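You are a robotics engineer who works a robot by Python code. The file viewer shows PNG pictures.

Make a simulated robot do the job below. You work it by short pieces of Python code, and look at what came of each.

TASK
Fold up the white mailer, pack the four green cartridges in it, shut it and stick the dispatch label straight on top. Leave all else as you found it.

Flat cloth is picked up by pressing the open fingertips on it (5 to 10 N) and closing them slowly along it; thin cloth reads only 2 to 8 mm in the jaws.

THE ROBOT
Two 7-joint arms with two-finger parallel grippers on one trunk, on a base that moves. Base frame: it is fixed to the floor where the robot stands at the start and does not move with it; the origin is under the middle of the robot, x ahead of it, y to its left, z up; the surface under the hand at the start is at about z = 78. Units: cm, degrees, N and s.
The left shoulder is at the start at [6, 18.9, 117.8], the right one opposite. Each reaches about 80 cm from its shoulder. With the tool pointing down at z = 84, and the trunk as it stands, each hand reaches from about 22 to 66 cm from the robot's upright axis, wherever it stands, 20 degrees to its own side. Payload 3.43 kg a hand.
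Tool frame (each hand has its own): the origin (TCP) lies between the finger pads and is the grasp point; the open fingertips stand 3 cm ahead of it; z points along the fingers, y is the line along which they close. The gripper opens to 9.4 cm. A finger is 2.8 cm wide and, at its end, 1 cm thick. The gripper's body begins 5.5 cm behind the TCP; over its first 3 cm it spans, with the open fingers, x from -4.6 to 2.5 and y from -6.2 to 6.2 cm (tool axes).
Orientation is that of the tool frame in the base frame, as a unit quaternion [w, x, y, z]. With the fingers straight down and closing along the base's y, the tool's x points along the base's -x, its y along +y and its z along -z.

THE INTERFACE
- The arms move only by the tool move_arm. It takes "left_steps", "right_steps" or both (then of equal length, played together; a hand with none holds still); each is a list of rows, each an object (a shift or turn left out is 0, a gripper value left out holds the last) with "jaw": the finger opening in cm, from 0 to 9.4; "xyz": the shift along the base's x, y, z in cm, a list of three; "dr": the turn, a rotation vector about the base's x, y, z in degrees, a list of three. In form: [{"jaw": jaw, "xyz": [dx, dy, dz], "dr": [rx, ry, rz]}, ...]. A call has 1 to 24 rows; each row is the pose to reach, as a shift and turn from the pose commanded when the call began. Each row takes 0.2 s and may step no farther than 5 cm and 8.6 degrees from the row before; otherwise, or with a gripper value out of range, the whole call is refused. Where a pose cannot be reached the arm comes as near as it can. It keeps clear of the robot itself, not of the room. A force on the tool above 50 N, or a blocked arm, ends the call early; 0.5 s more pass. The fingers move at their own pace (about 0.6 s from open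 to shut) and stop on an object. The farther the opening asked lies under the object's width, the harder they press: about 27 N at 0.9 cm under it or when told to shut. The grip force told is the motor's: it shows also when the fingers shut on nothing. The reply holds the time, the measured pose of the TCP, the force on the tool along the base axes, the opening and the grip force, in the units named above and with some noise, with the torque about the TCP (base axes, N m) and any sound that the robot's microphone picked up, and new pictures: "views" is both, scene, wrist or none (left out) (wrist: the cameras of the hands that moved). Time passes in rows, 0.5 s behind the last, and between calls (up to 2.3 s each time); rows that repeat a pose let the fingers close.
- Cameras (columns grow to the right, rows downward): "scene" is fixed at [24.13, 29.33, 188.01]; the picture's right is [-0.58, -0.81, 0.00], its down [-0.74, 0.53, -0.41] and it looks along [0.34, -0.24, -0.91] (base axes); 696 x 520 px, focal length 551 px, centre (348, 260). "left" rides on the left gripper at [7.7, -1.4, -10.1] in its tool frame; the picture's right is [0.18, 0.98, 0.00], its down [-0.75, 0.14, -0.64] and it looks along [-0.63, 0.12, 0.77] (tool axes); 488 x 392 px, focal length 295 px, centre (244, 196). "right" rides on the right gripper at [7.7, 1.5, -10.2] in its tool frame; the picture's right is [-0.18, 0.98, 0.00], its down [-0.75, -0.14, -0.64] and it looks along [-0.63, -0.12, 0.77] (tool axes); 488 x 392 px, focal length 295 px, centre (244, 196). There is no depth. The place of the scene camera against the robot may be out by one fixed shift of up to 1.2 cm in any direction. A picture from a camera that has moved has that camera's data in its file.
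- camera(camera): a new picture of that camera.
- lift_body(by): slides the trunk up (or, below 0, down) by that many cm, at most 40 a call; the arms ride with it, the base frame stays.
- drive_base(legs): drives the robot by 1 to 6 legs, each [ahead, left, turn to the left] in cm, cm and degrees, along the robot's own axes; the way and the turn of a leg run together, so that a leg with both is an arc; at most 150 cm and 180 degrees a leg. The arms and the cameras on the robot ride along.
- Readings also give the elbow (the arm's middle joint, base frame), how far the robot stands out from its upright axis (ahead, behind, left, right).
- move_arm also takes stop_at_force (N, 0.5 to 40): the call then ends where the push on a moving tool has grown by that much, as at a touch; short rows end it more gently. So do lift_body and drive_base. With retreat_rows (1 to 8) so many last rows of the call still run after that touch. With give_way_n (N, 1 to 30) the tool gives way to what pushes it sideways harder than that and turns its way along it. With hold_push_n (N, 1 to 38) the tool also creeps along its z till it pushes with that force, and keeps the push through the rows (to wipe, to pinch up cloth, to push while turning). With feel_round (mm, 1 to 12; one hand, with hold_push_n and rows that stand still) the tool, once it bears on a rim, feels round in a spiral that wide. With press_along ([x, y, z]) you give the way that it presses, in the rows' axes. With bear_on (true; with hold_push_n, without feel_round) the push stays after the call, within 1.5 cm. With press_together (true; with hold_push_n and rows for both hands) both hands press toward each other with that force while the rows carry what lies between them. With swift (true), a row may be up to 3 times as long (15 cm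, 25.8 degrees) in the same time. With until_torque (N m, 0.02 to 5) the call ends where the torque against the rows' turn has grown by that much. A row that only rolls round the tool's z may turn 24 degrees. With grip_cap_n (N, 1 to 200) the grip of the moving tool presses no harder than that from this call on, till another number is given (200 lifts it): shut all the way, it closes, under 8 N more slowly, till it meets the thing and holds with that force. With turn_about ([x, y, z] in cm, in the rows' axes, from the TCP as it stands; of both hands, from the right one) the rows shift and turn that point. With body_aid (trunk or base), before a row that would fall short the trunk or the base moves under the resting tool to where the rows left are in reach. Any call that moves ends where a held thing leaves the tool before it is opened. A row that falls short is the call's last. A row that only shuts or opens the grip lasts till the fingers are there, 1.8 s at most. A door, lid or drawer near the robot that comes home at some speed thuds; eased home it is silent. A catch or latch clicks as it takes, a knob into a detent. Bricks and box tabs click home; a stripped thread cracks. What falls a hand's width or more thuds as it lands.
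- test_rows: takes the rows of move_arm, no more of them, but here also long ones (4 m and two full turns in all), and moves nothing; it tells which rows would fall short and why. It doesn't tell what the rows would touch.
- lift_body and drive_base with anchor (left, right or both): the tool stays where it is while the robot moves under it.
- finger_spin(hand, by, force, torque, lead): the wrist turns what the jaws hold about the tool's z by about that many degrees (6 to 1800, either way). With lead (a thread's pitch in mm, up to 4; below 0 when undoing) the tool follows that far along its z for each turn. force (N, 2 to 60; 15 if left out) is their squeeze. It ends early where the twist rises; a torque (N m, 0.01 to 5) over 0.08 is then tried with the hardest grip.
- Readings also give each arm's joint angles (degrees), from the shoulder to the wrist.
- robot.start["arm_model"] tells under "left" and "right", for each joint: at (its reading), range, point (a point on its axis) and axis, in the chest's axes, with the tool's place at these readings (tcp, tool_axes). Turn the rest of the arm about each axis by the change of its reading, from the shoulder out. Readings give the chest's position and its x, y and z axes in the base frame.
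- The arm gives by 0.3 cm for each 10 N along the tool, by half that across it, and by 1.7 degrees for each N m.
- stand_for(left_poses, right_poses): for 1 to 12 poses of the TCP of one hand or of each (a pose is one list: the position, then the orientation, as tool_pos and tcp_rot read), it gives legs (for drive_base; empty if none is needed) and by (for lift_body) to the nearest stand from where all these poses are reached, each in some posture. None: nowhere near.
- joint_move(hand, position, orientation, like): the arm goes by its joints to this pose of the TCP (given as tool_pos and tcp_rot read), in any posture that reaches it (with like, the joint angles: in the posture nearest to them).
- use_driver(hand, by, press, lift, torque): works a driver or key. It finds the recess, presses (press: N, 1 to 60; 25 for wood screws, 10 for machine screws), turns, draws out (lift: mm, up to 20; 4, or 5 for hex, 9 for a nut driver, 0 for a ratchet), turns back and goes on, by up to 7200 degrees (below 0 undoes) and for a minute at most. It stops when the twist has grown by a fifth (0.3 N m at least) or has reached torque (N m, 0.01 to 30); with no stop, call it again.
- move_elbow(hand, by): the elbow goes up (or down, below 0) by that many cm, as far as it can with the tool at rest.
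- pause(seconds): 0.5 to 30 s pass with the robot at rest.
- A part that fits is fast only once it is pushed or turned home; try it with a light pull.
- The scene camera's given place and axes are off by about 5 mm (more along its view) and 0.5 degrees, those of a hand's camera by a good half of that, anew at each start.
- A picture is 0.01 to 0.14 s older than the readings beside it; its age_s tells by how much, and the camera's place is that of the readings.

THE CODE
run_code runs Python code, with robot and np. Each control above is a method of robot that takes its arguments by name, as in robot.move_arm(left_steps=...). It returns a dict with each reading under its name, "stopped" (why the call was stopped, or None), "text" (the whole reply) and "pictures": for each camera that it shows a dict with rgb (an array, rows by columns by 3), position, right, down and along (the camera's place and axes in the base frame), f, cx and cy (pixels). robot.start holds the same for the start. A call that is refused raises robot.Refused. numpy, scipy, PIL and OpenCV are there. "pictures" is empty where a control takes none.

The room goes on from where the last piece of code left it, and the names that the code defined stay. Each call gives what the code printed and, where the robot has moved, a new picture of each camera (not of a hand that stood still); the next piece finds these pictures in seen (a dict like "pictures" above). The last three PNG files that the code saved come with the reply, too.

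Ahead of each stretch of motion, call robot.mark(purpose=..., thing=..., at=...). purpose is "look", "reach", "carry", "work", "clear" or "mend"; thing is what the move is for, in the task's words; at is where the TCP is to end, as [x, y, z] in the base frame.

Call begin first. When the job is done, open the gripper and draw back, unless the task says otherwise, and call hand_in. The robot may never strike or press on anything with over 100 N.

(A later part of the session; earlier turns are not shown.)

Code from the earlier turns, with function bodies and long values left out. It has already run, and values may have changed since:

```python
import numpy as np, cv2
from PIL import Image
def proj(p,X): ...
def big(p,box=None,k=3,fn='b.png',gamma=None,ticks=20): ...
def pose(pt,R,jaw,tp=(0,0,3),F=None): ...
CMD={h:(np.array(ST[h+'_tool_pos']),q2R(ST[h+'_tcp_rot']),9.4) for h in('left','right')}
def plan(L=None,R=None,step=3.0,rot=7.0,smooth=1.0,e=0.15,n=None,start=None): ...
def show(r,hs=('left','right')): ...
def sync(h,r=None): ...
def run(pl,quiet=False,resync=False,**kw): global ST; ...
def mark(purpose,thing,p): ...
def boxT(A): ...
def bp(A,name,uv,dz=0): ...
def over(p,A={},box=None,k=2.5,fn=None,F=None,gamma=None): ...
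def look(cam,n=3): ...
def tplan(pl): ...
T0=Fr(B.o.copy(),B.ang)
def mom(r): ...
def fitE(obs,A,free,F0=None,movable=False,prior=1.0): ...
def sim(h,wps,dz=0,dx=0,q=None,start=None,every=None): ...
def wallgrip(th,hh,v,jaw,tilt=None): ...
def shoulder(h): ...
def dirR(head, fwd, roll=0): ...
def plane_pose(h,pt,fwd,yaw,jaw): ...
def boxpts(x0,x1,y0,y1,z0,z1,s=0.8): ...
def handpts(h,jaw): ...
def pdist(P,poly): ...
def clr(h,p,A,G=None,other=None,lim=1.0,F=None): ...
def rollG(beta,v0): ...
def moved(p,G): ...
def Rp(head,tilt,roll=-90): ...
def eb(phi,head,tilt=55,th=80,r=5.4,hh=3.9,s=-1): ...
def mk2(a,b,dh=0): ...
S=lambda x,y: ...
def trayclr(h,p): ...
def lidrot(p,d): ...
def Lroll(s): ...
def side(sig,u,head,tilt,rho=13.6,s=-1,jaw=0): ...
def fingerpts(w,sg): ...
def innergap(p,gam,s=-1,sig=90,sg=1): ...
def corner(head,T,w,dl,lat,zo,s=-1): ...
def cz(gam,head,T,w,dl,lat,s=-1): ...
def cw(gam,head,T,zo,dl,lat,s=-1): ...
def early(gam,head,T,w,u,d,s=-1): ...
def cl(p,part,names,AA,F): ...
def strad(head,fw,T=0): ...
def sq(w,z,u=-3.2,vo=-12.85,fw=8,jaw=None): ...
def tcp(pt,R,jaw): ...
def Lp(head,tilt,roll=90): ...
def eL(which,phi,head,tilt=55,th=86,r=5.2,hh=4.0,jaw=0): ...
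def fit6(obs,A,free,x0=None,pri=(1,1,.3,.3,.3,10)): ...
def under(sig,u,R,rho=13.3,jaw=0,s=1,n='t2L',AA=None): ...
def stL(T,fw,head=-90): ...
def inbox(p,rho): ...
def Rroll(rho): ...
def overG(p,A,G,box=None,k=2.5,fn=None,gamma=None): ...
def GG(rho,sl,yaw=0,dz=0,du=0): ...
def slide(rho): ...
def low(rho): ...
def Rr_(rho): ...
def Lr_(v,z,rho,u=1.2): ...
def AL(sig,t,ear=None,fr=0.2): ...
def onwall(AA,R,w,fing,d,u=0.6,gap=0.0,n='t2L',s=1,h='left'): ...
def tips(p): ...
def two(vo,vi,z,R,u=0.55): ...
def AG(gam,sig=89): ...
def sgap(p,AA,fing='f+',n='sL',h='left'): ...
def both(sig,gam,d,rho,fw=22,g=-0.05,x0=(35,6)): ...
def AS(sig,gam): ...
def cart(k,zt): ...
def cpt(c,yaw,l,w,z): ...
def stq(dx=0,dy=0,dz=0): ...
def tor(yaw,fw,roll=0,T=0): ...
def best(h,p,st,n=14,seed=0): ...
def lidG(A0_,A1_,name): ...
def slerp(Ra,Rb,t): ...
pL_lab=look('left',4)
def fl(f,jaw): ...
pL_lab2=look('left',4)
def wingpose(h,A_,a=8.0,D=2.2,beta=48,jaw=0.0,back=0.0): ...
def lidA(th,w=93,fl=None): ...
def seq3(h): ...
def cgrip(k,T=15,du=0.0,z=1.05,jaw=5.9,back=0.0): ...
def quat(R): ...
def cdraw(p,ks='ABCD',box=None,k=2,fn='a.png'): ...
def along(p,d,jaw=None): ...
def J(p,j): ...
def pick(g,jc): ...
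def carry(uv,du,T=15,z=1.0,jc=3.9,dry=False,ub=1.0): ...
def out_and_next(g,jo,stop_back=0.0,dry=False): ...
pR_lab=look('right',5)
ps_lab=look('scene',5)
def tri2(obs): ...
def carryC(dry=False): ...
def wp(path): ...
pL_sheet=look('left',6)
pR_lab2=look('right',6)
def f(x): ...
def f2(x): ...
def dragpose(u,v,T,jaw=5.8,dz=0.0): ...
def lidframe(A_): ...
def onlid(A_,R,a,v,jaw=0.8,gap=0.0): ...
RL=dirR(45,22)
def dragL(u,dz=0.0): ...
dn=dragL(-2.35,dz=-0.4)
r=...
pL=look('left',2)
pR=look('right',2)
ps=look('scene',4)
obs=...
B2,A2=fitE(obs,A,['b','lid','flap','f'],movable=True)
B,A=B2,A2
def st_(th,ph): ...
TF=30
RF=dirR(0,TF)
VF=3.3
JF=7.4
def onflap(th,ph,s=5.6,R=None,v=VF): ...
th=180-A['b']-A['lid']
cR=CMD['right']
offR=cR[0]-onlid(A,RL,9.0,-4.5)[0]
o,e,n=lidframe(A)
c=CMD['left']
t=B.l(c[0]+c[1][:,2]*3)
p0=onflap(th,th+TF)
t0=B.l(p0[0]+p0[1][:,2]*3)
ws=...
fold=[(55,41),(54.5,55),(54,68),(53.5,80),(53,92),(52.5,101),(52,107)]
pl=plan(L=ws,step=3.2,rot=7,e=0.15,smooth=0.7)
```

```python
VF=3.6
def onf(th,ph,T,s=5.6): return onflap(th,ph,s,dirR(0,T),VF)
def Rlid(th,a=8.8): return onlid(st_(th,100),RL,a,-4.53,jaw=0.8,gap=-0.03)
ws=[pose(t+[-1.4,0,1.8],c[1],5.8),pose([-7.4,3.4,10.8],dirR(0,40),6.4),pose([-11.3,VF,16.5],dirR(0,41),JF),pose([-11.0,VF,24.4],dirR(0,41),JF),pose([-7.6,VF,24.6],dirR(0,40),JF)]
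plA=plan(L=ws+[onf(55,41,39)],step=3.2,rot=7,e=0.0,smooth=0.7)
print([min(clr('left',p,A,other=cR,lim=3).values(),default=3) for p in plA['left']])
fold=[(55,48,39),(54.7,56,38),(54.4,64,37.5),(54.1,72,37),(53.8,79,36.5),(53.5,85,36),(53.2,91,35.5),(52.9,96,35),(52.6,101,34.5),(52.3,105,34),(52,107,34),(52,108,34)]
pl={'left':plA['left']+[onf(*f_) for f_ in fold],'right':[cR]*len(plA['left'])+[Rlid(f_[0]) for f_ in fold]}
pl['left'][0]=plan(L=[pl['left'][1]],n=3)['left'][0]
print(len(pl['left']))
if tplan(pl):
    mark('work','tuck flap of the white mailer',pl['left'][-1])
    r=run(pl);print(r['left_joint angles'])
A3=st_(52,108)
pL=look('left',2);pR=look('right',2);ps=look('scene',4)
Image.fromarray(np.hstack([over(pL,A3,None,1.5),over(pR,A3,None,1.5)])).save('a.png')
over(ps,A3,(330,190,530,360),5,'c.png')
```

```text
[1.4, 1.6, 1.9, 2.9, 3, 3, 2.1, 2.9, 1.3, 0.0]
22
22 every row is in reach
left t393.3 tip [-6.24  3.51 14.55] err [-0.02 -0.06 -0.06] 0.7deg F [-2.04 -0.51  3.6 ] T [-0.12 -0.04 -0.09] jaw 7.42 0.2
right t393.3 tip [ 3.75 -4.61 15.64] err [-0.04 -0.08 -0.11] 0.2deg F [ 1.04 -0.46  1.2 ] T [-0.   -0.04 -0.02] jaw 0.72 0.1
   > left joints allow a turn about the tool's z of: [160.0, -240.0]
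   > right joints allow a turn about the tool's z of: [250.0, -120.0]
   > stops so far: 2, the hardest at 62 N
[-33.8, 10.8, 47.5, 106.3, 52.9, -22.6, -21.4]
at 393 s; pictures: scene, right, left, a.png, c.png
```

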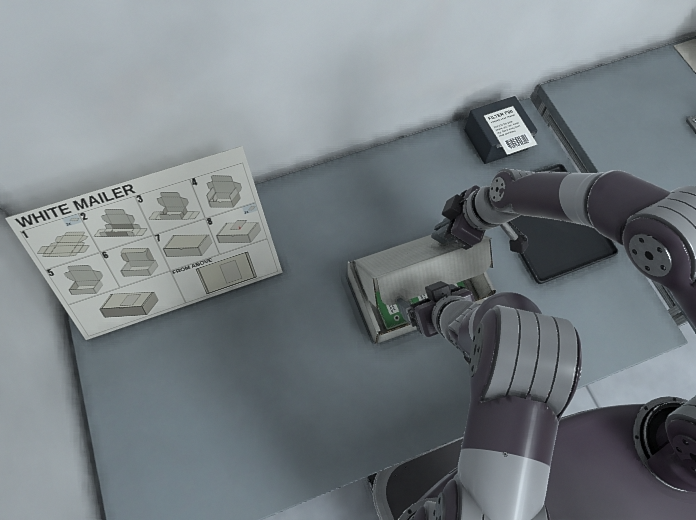

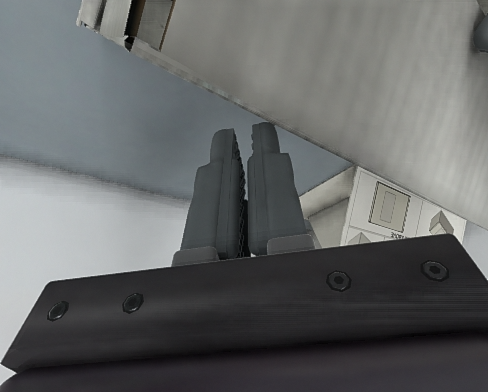

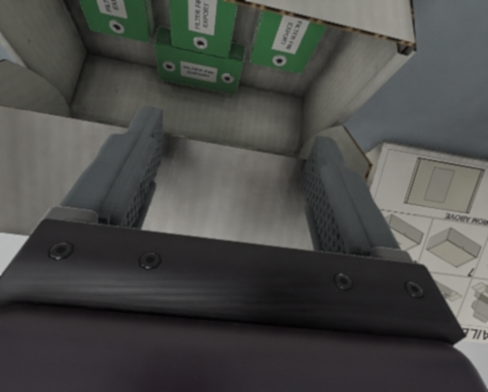

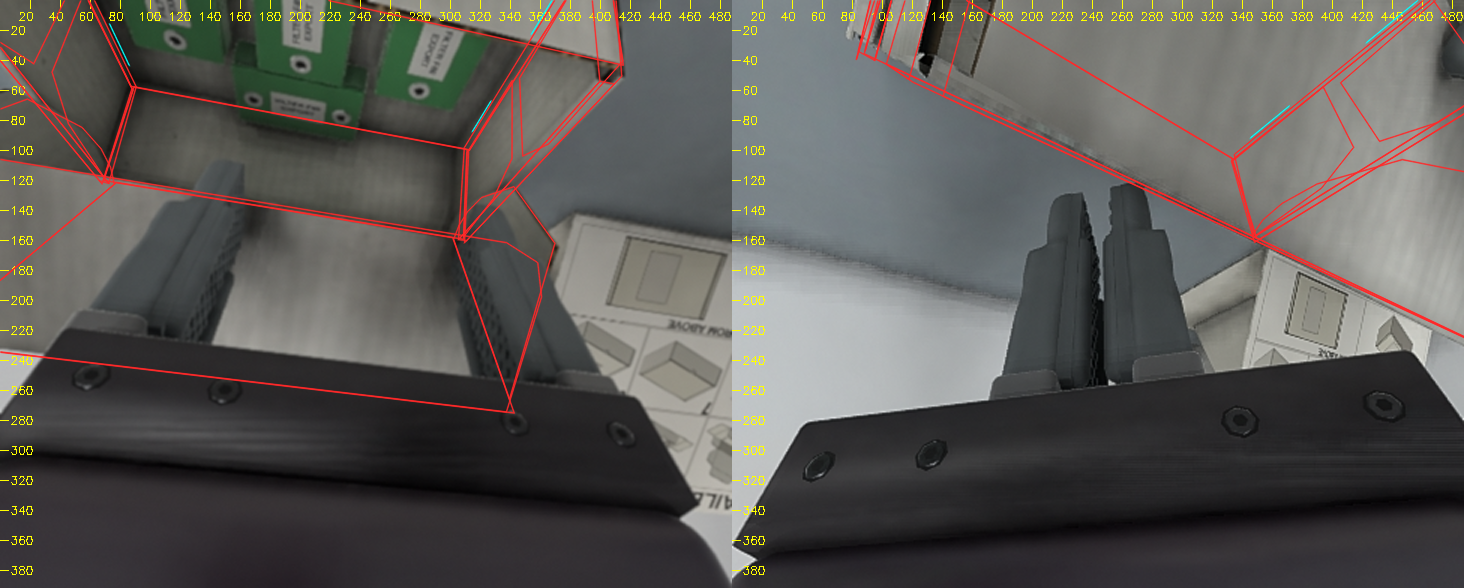

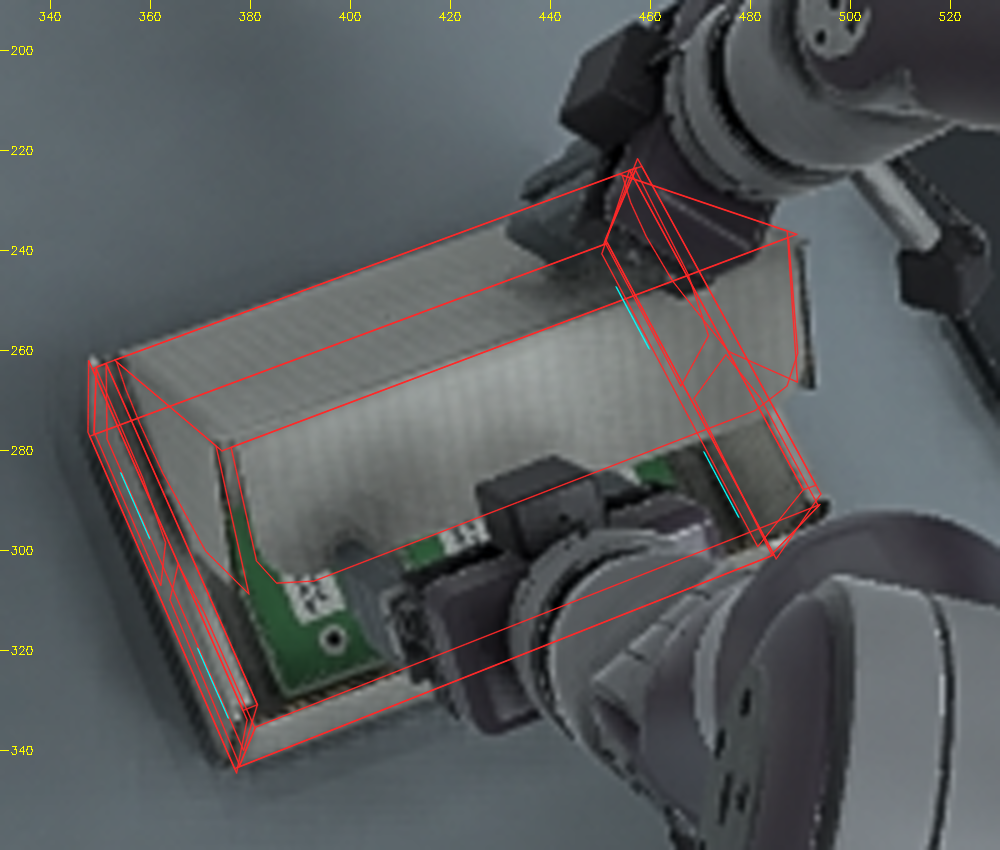

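```python
big(ps,(340,250,420,350),9,'a.png',gamma=.7,ticks=5);big(ps,(440,220,510,310),10,'b.png',gamma=.7,ticks=5)
obs=[(ps,'lid',(31,11.4),(373.5,278.5)),(ps,'lid',(31,-11.4),(491.5,238)),(ps,'b',[(15.45,12),(15.45,-12)],(356,259.5)),(ps,'b',[(15.45,12),(15.45,-12)],(425,235.3)),
     (ps,'flap',[(38.05,9),(38.05,-9)],(392,305.3)),(ps,'flap',[(38.05,9),(38.05,-9)],(470,278)),
     (ps,'sL',(-8.1,12.4),(375.5,343)),(ps,'sL',(-8.1,20.05),(378,332)),(ps,'sR',(-8.1,-20.05),(495,291)),(ps,'sL',(8.1,20.05),(348,261.5)),
     (ps,'f',[(-15.45,12.2),(-15.45,-12.2)],(392,330.5))]
B2,A2=fitE(obs,A3,['b','lid','flap','f'],movable=True)
print(T0.l(B2.o),B2.ang-T0.ang,'theta',180-A2['b']-A2['lid'],'flap tip',bp(A2,'flap',(38.05,0)),'hinge',bp(A2,'flap',(31,0)))
Image.fromarray(np.hstack([over(pL,A2,None,1.5,None,B2),over(pR,A2,None,1.5,None,B2)])).save('c.png')
```

```text
shift [-0.06 -0.1  -1.65] {'b': 90.5, 'lid': 37.6, 'flap': 106.8, 'f': 84.8} res [ 0.3 -0.1 -1.1  0.2  0.3 -0.6 -0.1  0.2  0.6  0.4  0.1  0.7 -0.5 -0.2
  0.7 -1.3  0. ]
[13.78 -5.52  0.  ] -0.7283903771584477 theta 51.939124097482896 flap tip [-5.81  0.   14.18] hinge [-1.75  0.   19.94]
at 393 s; pictures: a.png, b.png, c.png
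```

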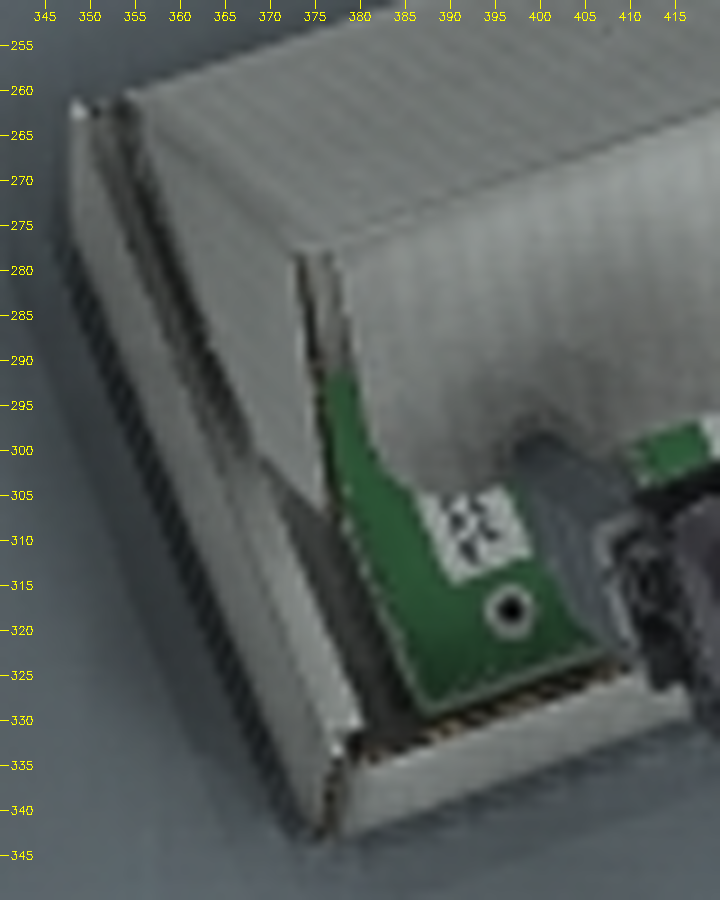

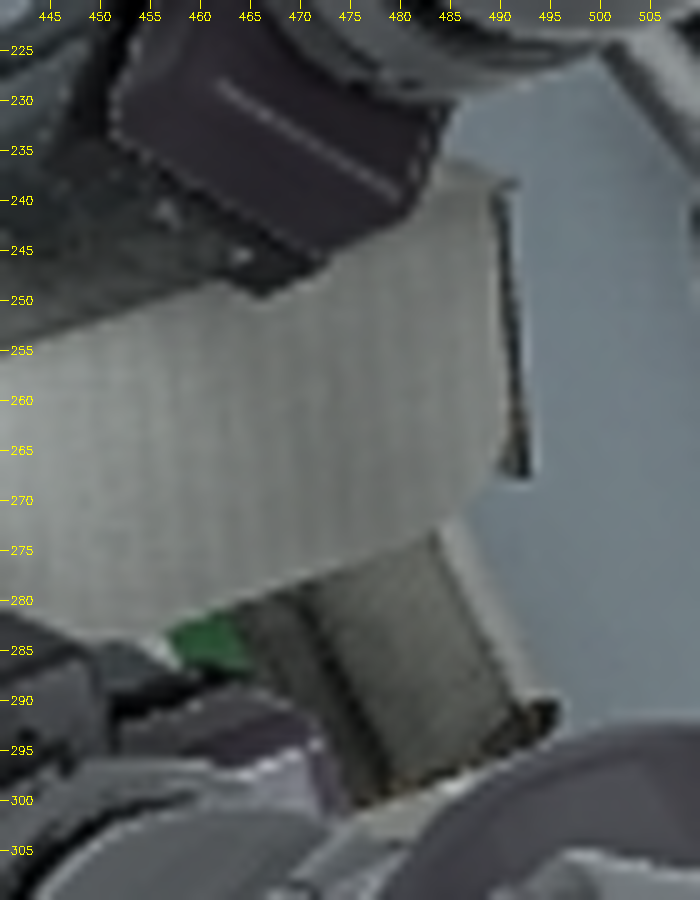

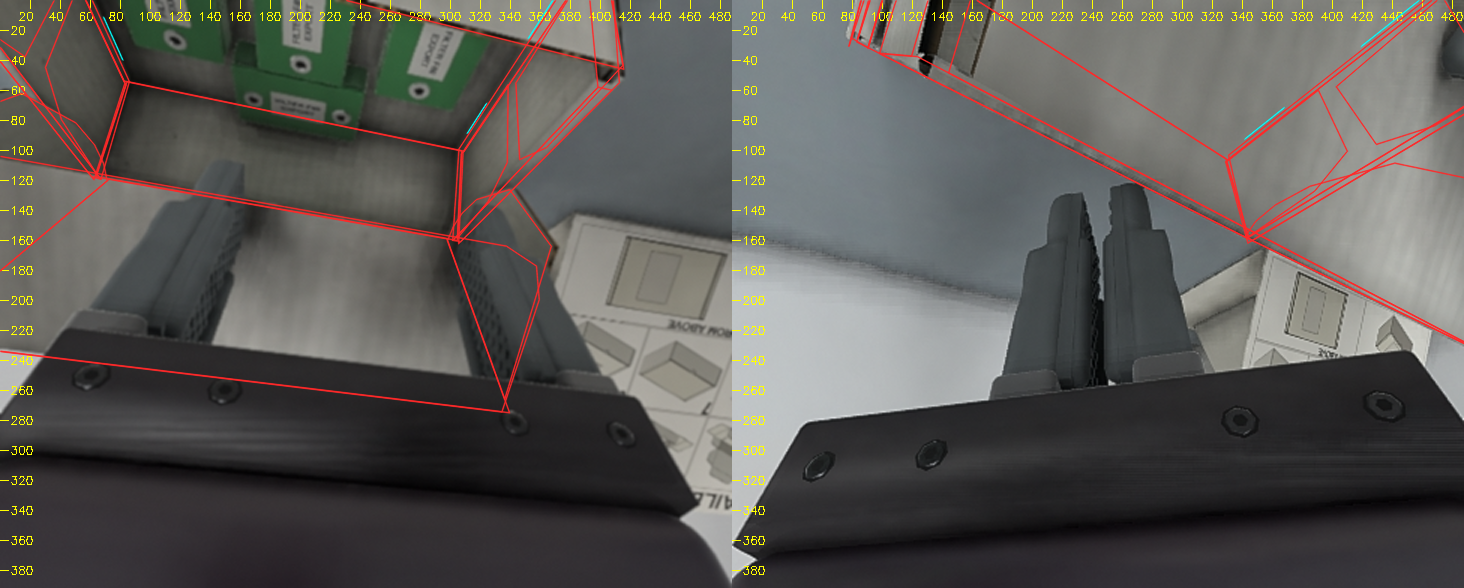

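```python
low=[(50.5,108,33.5,5.6),(48,108,33,5.56),(45,108,32.5,5.52),(42,108,32,5.48),(39,108,31,5.44),(36,108,30.5,5.4),(33.5,108,30,5.37),(31.5,108,29.5,5.34),(30.5,108,29,5.3)]
pl={'left':[onf(*f_) for f_ in low],'right':[Rlid(f_[0]) for f_ in low]}
mark('work','lid of the white mailer',pl['right'][-1])
r=run(pl,stop_at_force=10)
A3=st_(30.5,107)
pL=look('left',3);pR=look('right',2);ps=look('scene',4)
Image.fromarray(np.hstack([over(pL,A3,None,1.5,None,B2),over(pR,A3,None,1.5,None,B2)])).save('a.png')
over(ps,A3,(330,190,530,360),5,'c.png',B2)
```

```text
left t396.0 tip [-8.18  3.36  9.67] err [-0.03 -0.2  -0.1 ] 0.6deg F [-2.47  0.83  0.  ] T [-0.05  0.03 -0.13] jaw 7.42 0.1
right t396.0 tip [ 1.01 -4.57 13.51] err [ 0.1  -0.04  0.14] 0.4deg F [2.26 0.46 3.6 ] T [ 0.06 -0.02 -0.06] jaw 0.71 0.0
   > left joints allow a turn about the tool's z of: [170.0, -240.0]
   > right joints allow a turn about the tool's z of: [270.0, -120.0]
   > stops so far: 2, the hardest at 62 N
at 396 s; pictures: scene, right, left, a.png, c.png
```

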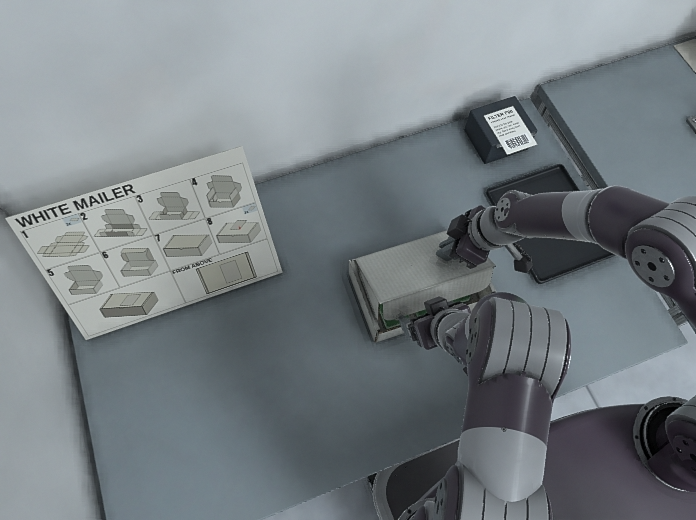

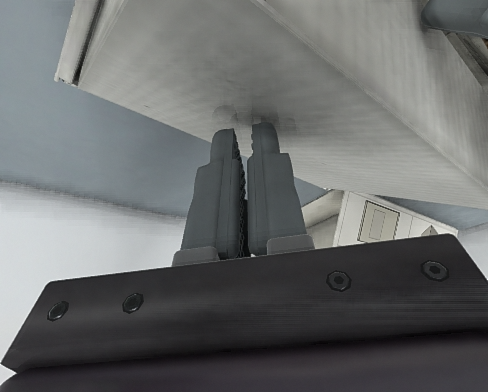

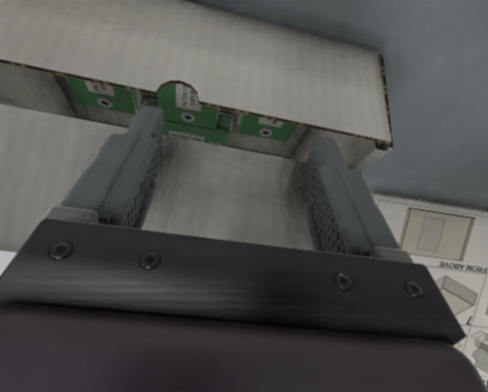

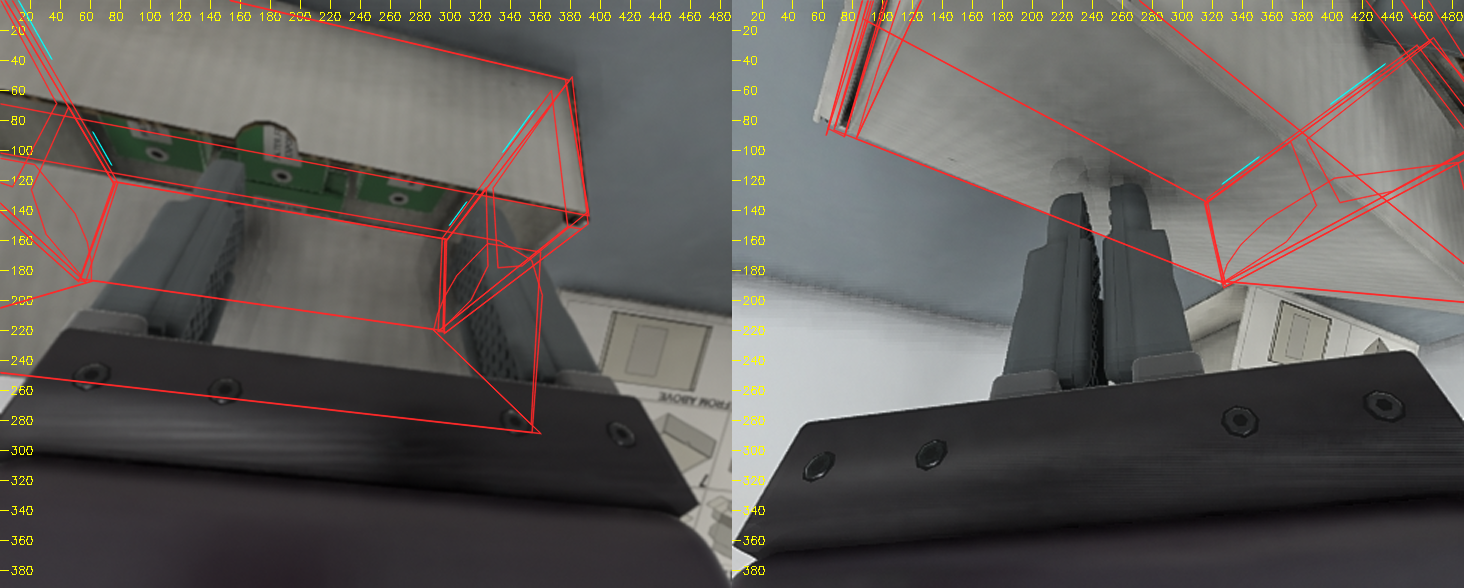

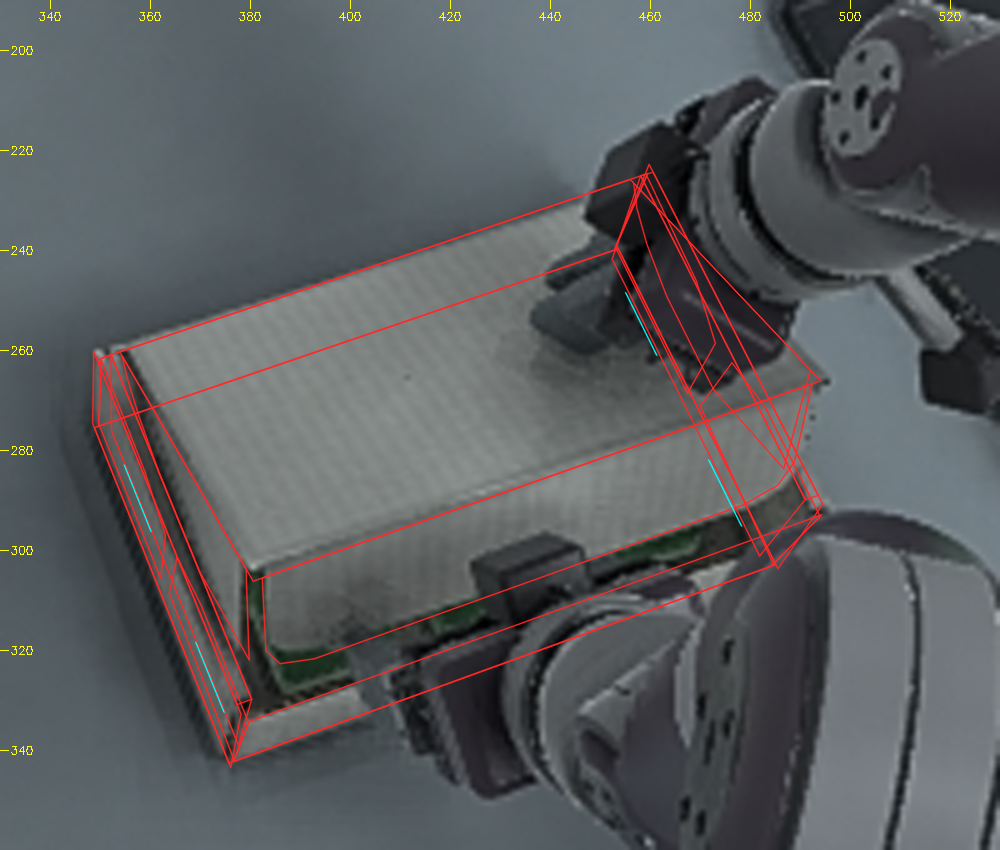

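```python
obs=[(ps,'lid',(31,11.4),(379.5,303.5)),(ps,'lid',(31,-11.4),(495.5,266)),(ps,'b',[(15.45,12),(15.45,-12)],(356,258.7)),(ps,'b',[(15.45,12),(15.45,-12)],(425,236)),
     (ps,'flap',[(38.05,9),(38.05,-9)],(392,319.5)),(ps,'flap',[(38.05,9),(38.05,-9)],(470,294)),
     (ps,'sL',(-8.1,12.4),(375,342)),(ps,'sL',(-8.1,20.05),(377.7,331)),(ps,'sL',(8.1,20.05),(348.5,260.5)),
     (ps,'f',[(-15.45,12.2),(-15.45,-12.2)],(392,329.5))]
B2,A2=fitE(obs,A3,['b','lid','flap','f'],movable=True)
tipf=bp(A2,'flap',(38.05,0));wall=bp(A2,'f',(-15.45,0))
print(T0.l(B2.o),B2.ang-T0.ang,'theta',180-A2['b']-A2['lid'],'flap tip',tipf,'wall top',wall)
if tipf[0]-wall[0]>0.8:
    cL=CMD['left']
    ths=[28.5,26,23.5,21,18.5,17]
    Ls=[(cL[0]+B.d([-0.05*i,0,-min(0.3*i,0.7)]),cL[1],cL[2]) for i in range(1,7)]
    pl={'left':Ls,'right':[Rlid(t_) for t_ in ths]}
    mark('work','lid of the white mailer',pl['right'][-1])
    r=run(pl,stop_at_force=10)
A3=st_(18,105)
pL=look('left',3);pR=look('right',2);ps=look('scene',4)
big(ps,(330,190,530,360),5,'c.png',gamma=.7,ticks=10)
```

```text
shift [-0.04 -0.18 -2.64] {'b': 91.1, 'lid': 57.2, 'flap': 107.8, 'f': 84.8} res [ 0.3  0.4 -1.1 -0.4  0.1 -0.5 -0.4  0.5  0.4  0.5 -0.4  0.7  0.8 -1.6
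  0. ]
[13.8  -5.59  0.  ] -1.7125223724213168 theta 31.691150192783198 flap tip [-7.17  0.    9.02] wall top [-8.58  0.    7.67]
left t397.6 tip [-8.61  3.49  8.94] err [-0.16 -0.09 -0.13] 0.7deg F [-4.07  0.22  0.6 ] T [-0.02  0.08 -0.16] jaw 7.42 0.0
right t397.6 tip [-0.24 -4.48 11.46] err [0.07 0.04 0.13] 0.5deg F [3.47 0.55 2.4 ] T [-0.01 -0.13 -0.07] jaw 0.67 0.0
   > left joints allow a turn about the tool's z of: [170.0, -240.0]
   > right joints allow a turn about the tool's z of: [290.0, -110.0]
   > stops so far: 2, the hardest at 62 N
at 398 s; pictures: scene, right, left, c.png
```

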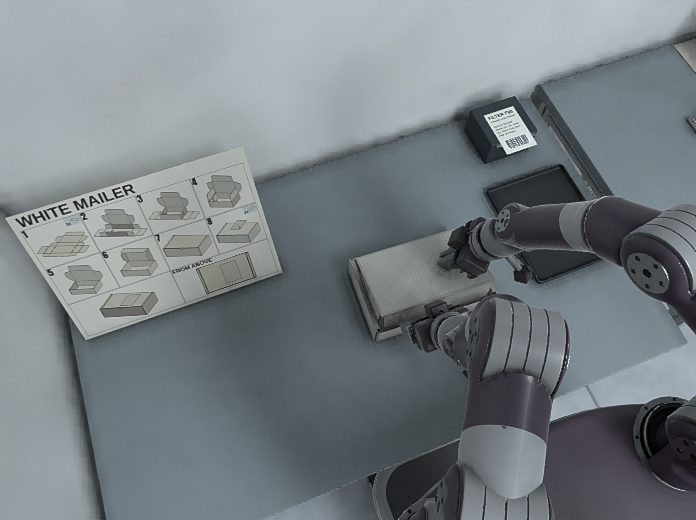

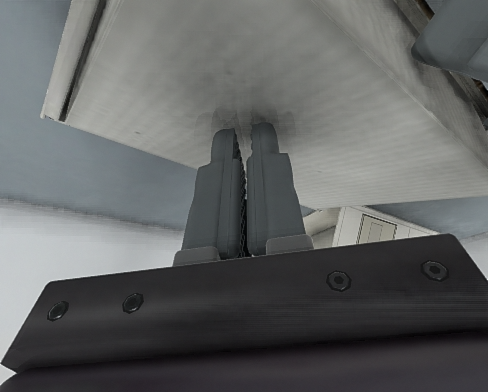

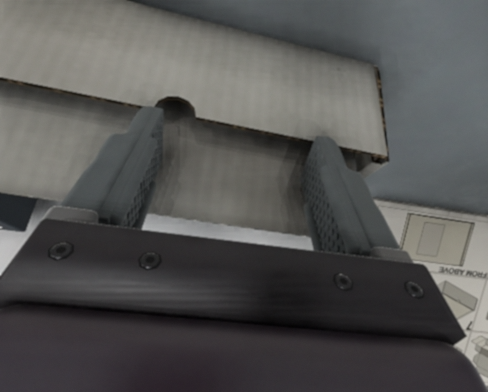

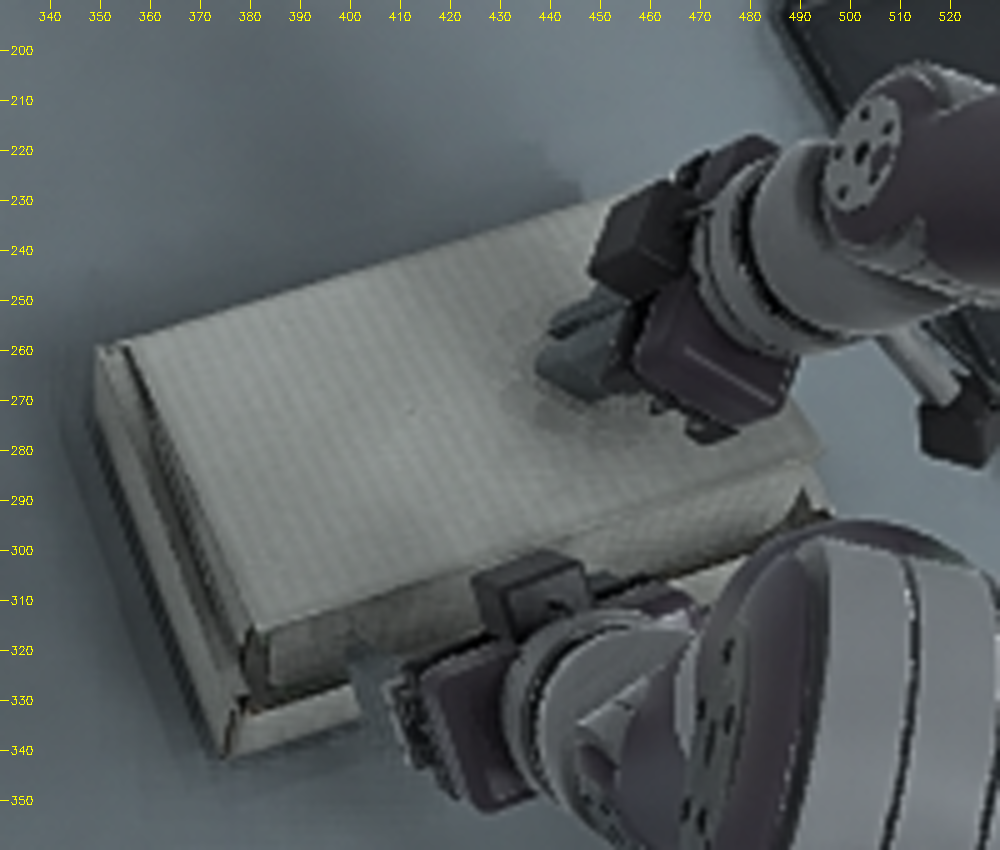

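```python
B=B2
cL=CMD['left'];t=B.l(cL[0]+cL[1][:,2]*3)
waitL=pose([0,19,16],dirR(-45,28),0.0)
ws=[pose(t+[-1.4,0,0.6],cL[1],JF),pose(t+[-3.0,2.5,4.5],cL[1],5.0),pose([-7,14,15.5],dirR(-25,28),1.5),waitL]
pl=plan(L=ws,step=3.0,rot=7,e=0.3,smooth=0.6)
print([min(clr('left',p,st_(18,100),other=CMD['right'],lim=3).values(),default=3) for p in pl['left']])
mark('clear','tuck flap of the white mailer',waitL)
r=run(pl);show(r,['right'])
pL0=look('left',3)
if not r['stopped']:
    cR=CMD['right'];d=cR[0]-Rlid(17)[0];print(B.dl(d))
    pl={'right':[(Rlid(t_)[0]+np.r_[d[:2],0],cR[1],0.8) for t_ in(15,12.5,10,7.5,5,3,1.5,0,-1.2,-2.4,-3.6)]}
    mark('work','lid of the white mailer',pl['right'][-3])
    r=run(pl,stop_at_force=12)
pL=look('left',3);pR=look('right',2);ps=look('scene',4)
big(ps,(330,190,530,360),5,'c.png',gamma=.7,ticks=10)
big(pL0,(160,90,330,260),5,'a.png')
```

```text
[0.0, 0.9, 1.8, 2.9, 3, 2.7, 2.7, 2.9, 3, 3, 3, 3, 3, 3]
left t401.4 tip [ 0.02 18.92 15.77] err [ 0.04 -0.06 -0.23] 0.6deg F [-0.07 -0.12  0.2 ] T [-0.02 -0.01 -0.03] jaw 0.01 19.7
   > left joints allow a turn about the tool's z of: [260.0, -110.0]
   > stops so far: 2, the hardest at 62 N
right t401.4 tip [-0.13 -4.41 11.34] err [-0.04 -0.05  0.02] 0.2deg F [-0.07  0.92  2.5 ] T [ 0.01  0.07 -0.01] jaw 0.74 0.1
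   > left joints allow a turn about the tool's z of: [260.0, -110.0]
   > stops so far: 2, the hardest at 62 N
[0.25 0.17 0.  ]
right t404.0 tip [-0.91 -4.37  8.11] err [-0.11 -0.02  0.33] 0.3deg F [1.3  0.18 7.5 ] T [-0.04 -0.04 -0.03] jaw 0.74 0.1
   > right joints allow a turn about the tool's z of: [320.0, -110.0]
   > stops so far: 2, the hardest at 62 N
at 404 s; pictures: scene, right, left, c.png, a.png
```

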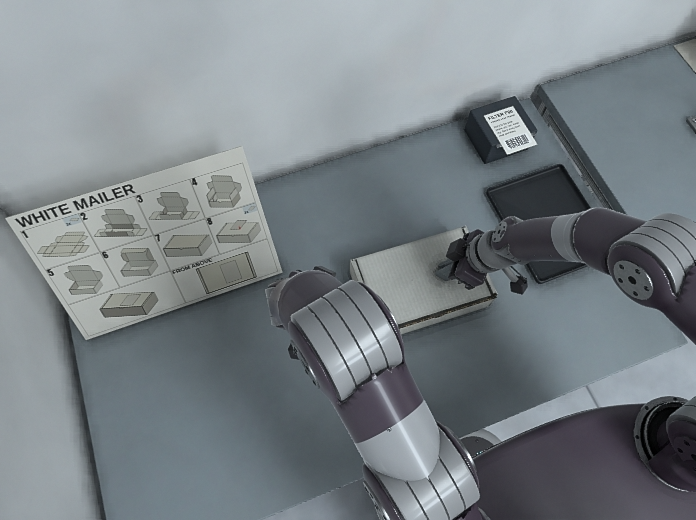

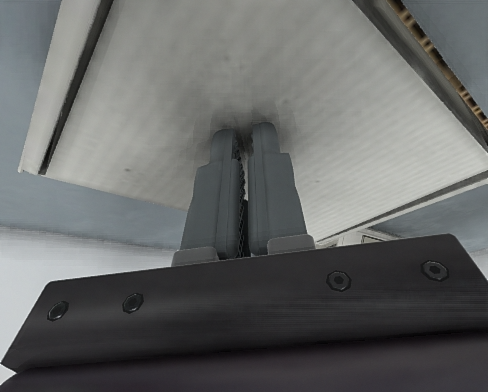

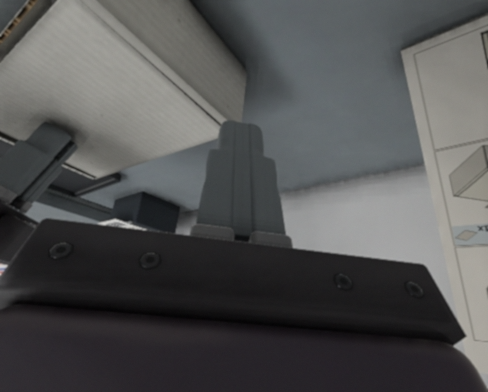

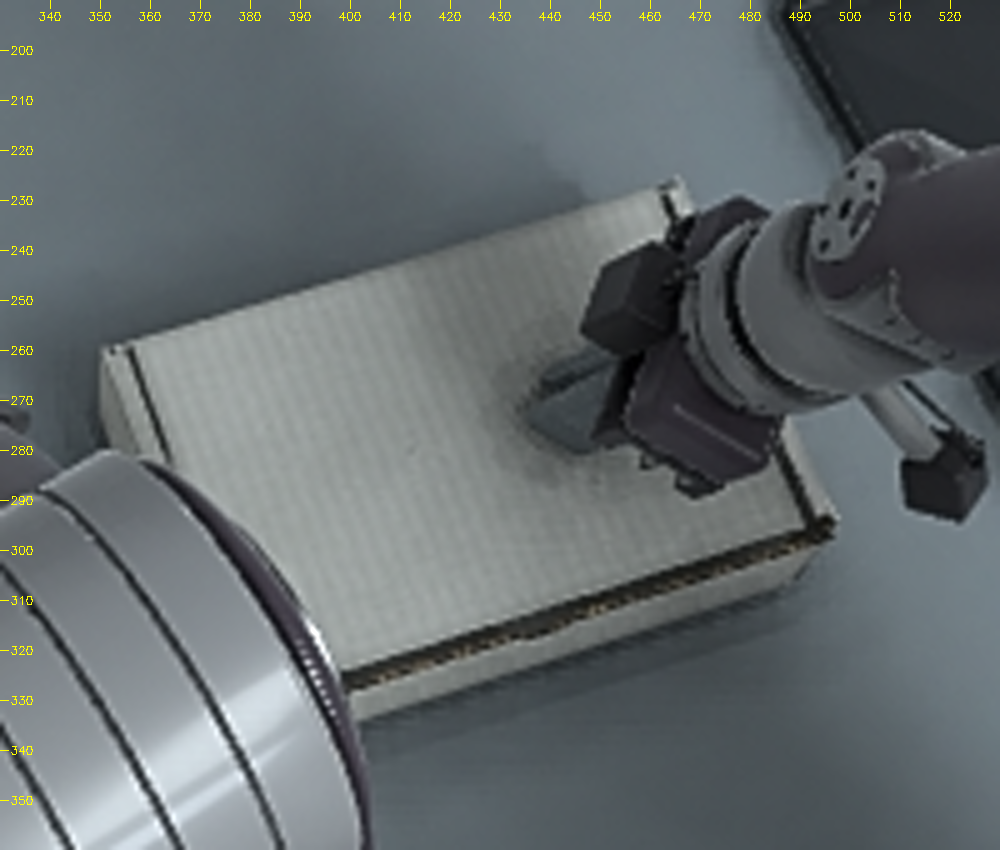

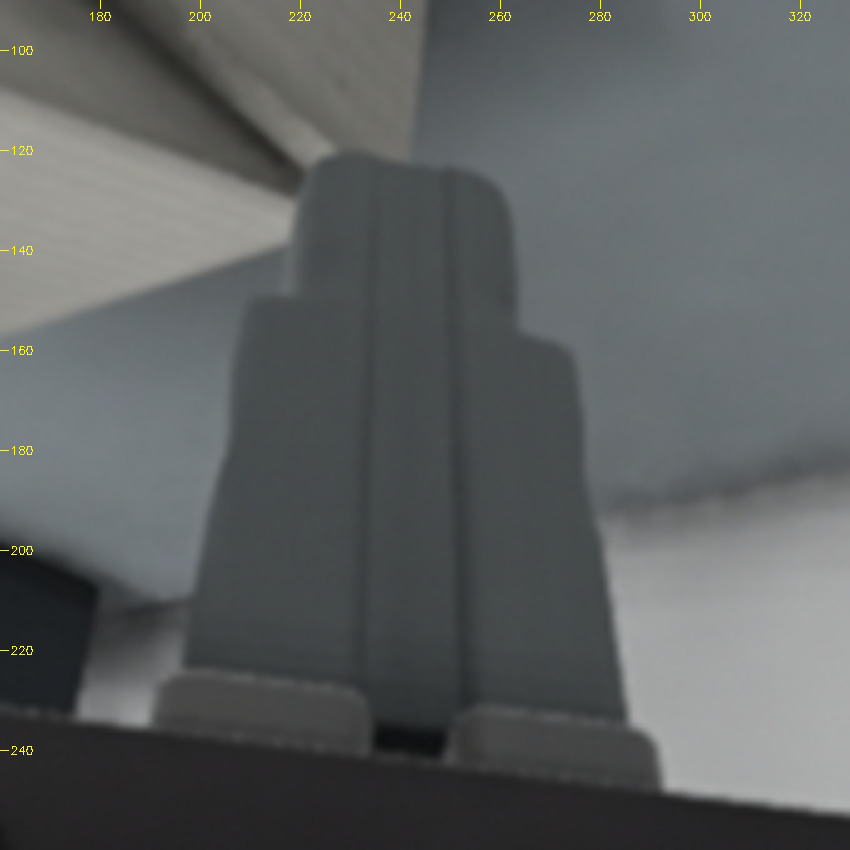

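```python
big(pR_lab2,(35,105,150,165),9,'a.png',ticks=10)
# rectify the sheet from the scene picture and the left wrist picture
cs3=np.array([T0.w(p) for p in[(27.7,62,0.3),(27.5,19.9,0.3),(42.8,19.7,25.9),(43.1,61.9,26.1)]])
def rect(p,x0,x1,y0,y1,k):
    ex=(cs3[1]-cs3[0]);ex/=np.linalg.norm(ex);ey=(cs3[3]-cs3[0]);ey/=np.linalg.norm(ey)
    X,Y=np.meshgrid(np.arange(x0,x1,1/k),np.arange(y1,y0,-1/k))
    P=cs3[0]+X[...,None]*ex+Y[...,None]*ey
    q=proj(p,P.reshape(-1,3)).reshape(X.shape+(2,)).astype(np.float32)
    im=cv2.remap(np.asarray(p['rgb']).astype(np.float32),q[...,0]-.5,q[...,1]-.5,cv2.INTER_CUBIC)
    lo,hi=np.percentile(im,[2,99]);return np.clip((im-lo)/(hi-lo)*255,0,255).astype(np.uint8)
ps=look('scene',8)
Image.fromarray(np.vstack([rect(ps,20,43,0,12,40),rect(pL_sheet,20,43,0,12,40)])).save('b.png')
Image.fromarray(rect(ps,0,43,0,31,28)).save('c.png')
```

```text
at 404 s; pictures: a.png, b.png, c.png
```

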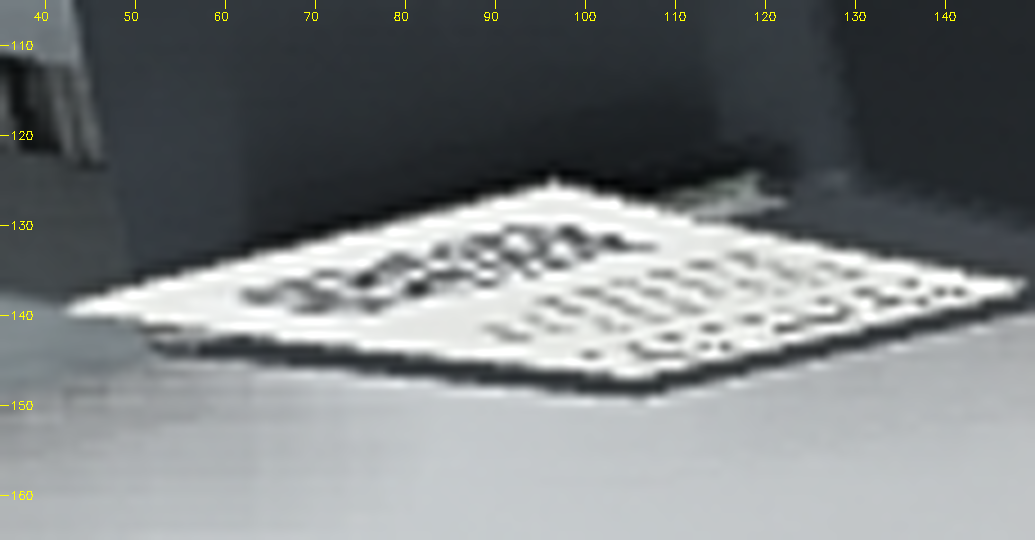

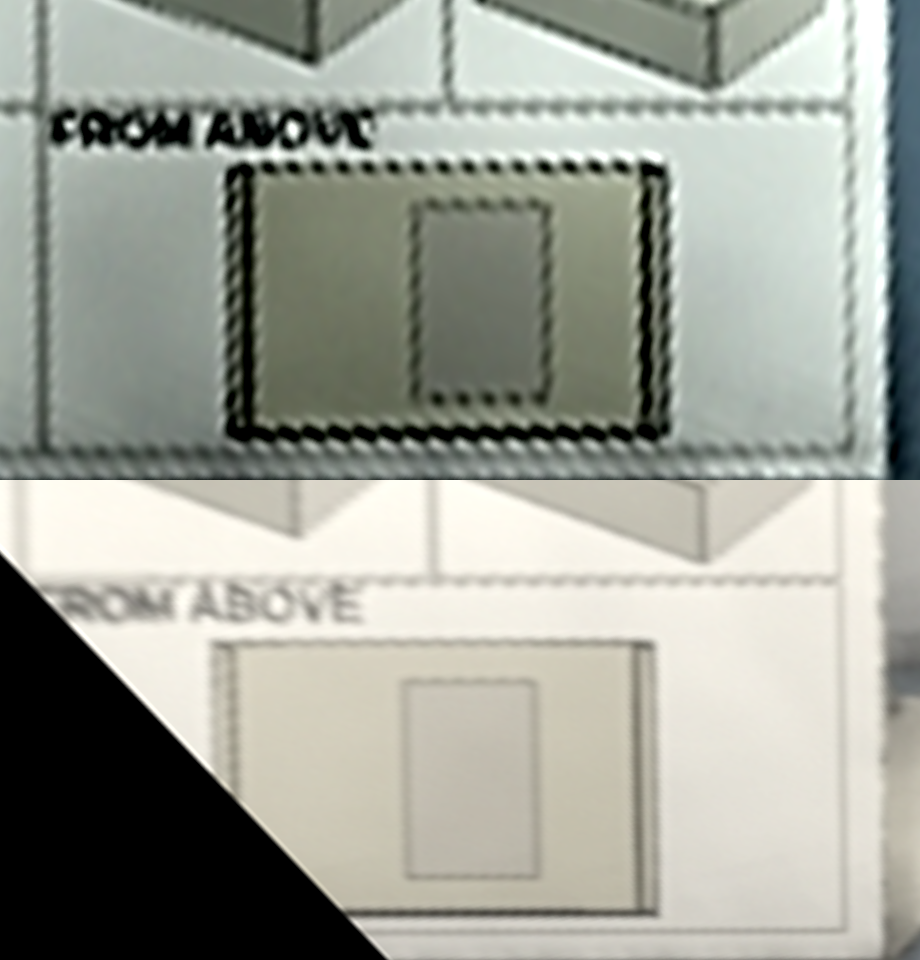

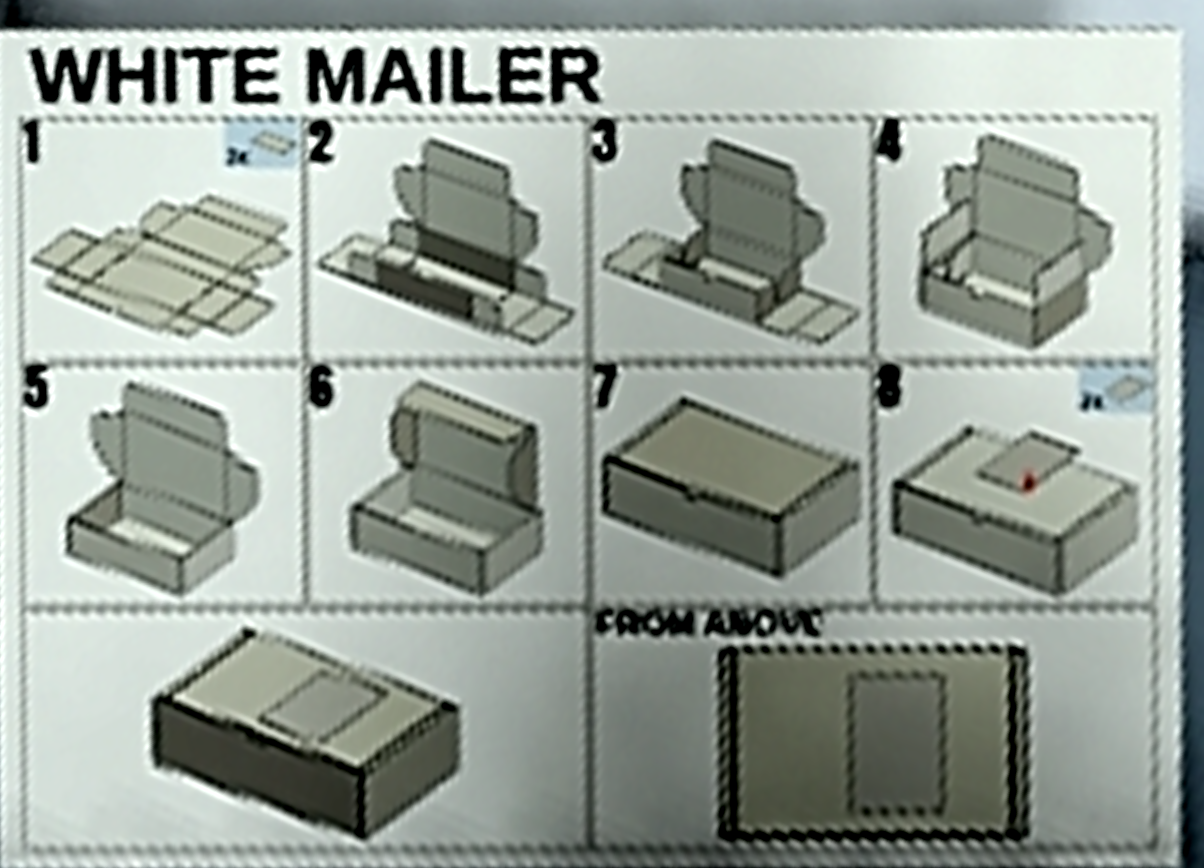

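```python
cn={'nearR':[(pR_lab,(183.2,246)),(ps_lab,(537.5,144.5)),(pL_lab,(370,30.3)),(pL_lab2,(316.5,128.3)),(pR_lab2,(42,139.5))],
    'nearL':[(pR_lab,(280.5,232)),(ps_lab,(507.3,154.8)),(pL_lab,(389.5,22.5)),(pL_lab2,(328,119.7)),(pR_lab2,(96.5,125))],
    'farR':[(ps_lab,(513.2,105.7)),(pL_lab,(418,49.3)),(pL_lab2,(356.5,136.5)),(pR_lab2,(107,147.3))],
    'farL':[(ps_lab,(483.7,115.3)),(pL_lab,(443,44)),(pL_lab2,(373.5,129)),(pR_lab2,(150,136.3))]}
LC={}
for k,o in cn.items():
    X,res=tri2(o);LC[k]=X;print(k,X,np.array(res).tolist())
    oo=[x for x in o if x[0] is not pL_lab and x[0] is not pL_lab2]
    print('   right+scene',tri2(oo)[0])
big(ps,(340,215,510,345),7,'a.png',gamma=.8,ticks=10)
```

```text
nearR [ 33.79 -42.93   7.54] [[-1.5, 2.0], [-1.4, -0.8], [-1.1, -0.6], [-0.2, -0.1], [-0.1, -0.9]]
   right+scene [ 33.45 -42.78   7.69]
nearL [ 33.66 -35.36   7.44] [[-1.1, 0.3], [-1.0, -0.3], [-1.1, -0.4], [0.1, 0.4], [-0.0, -0.6]]
   right+scene [ 33.44 -35.31   7.58]
farR [ 45.32 -42.87   7.72] [[-1.3, -0.7], [-1.5, -0.5], [0.3, -0.0], [-0.8, 0.1]]
   right+scene [ 45.05 -42.8    7.81]
farL [ 45.37 -35.37   7.48] [[-1.1, -0.5], [-0.7, -0.5], [-0.2, 0.1], [-0.6, 0.1]]
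   right+scene [ 45.13 -35.32   7.56]
at 404 s; pictures: a.png
```

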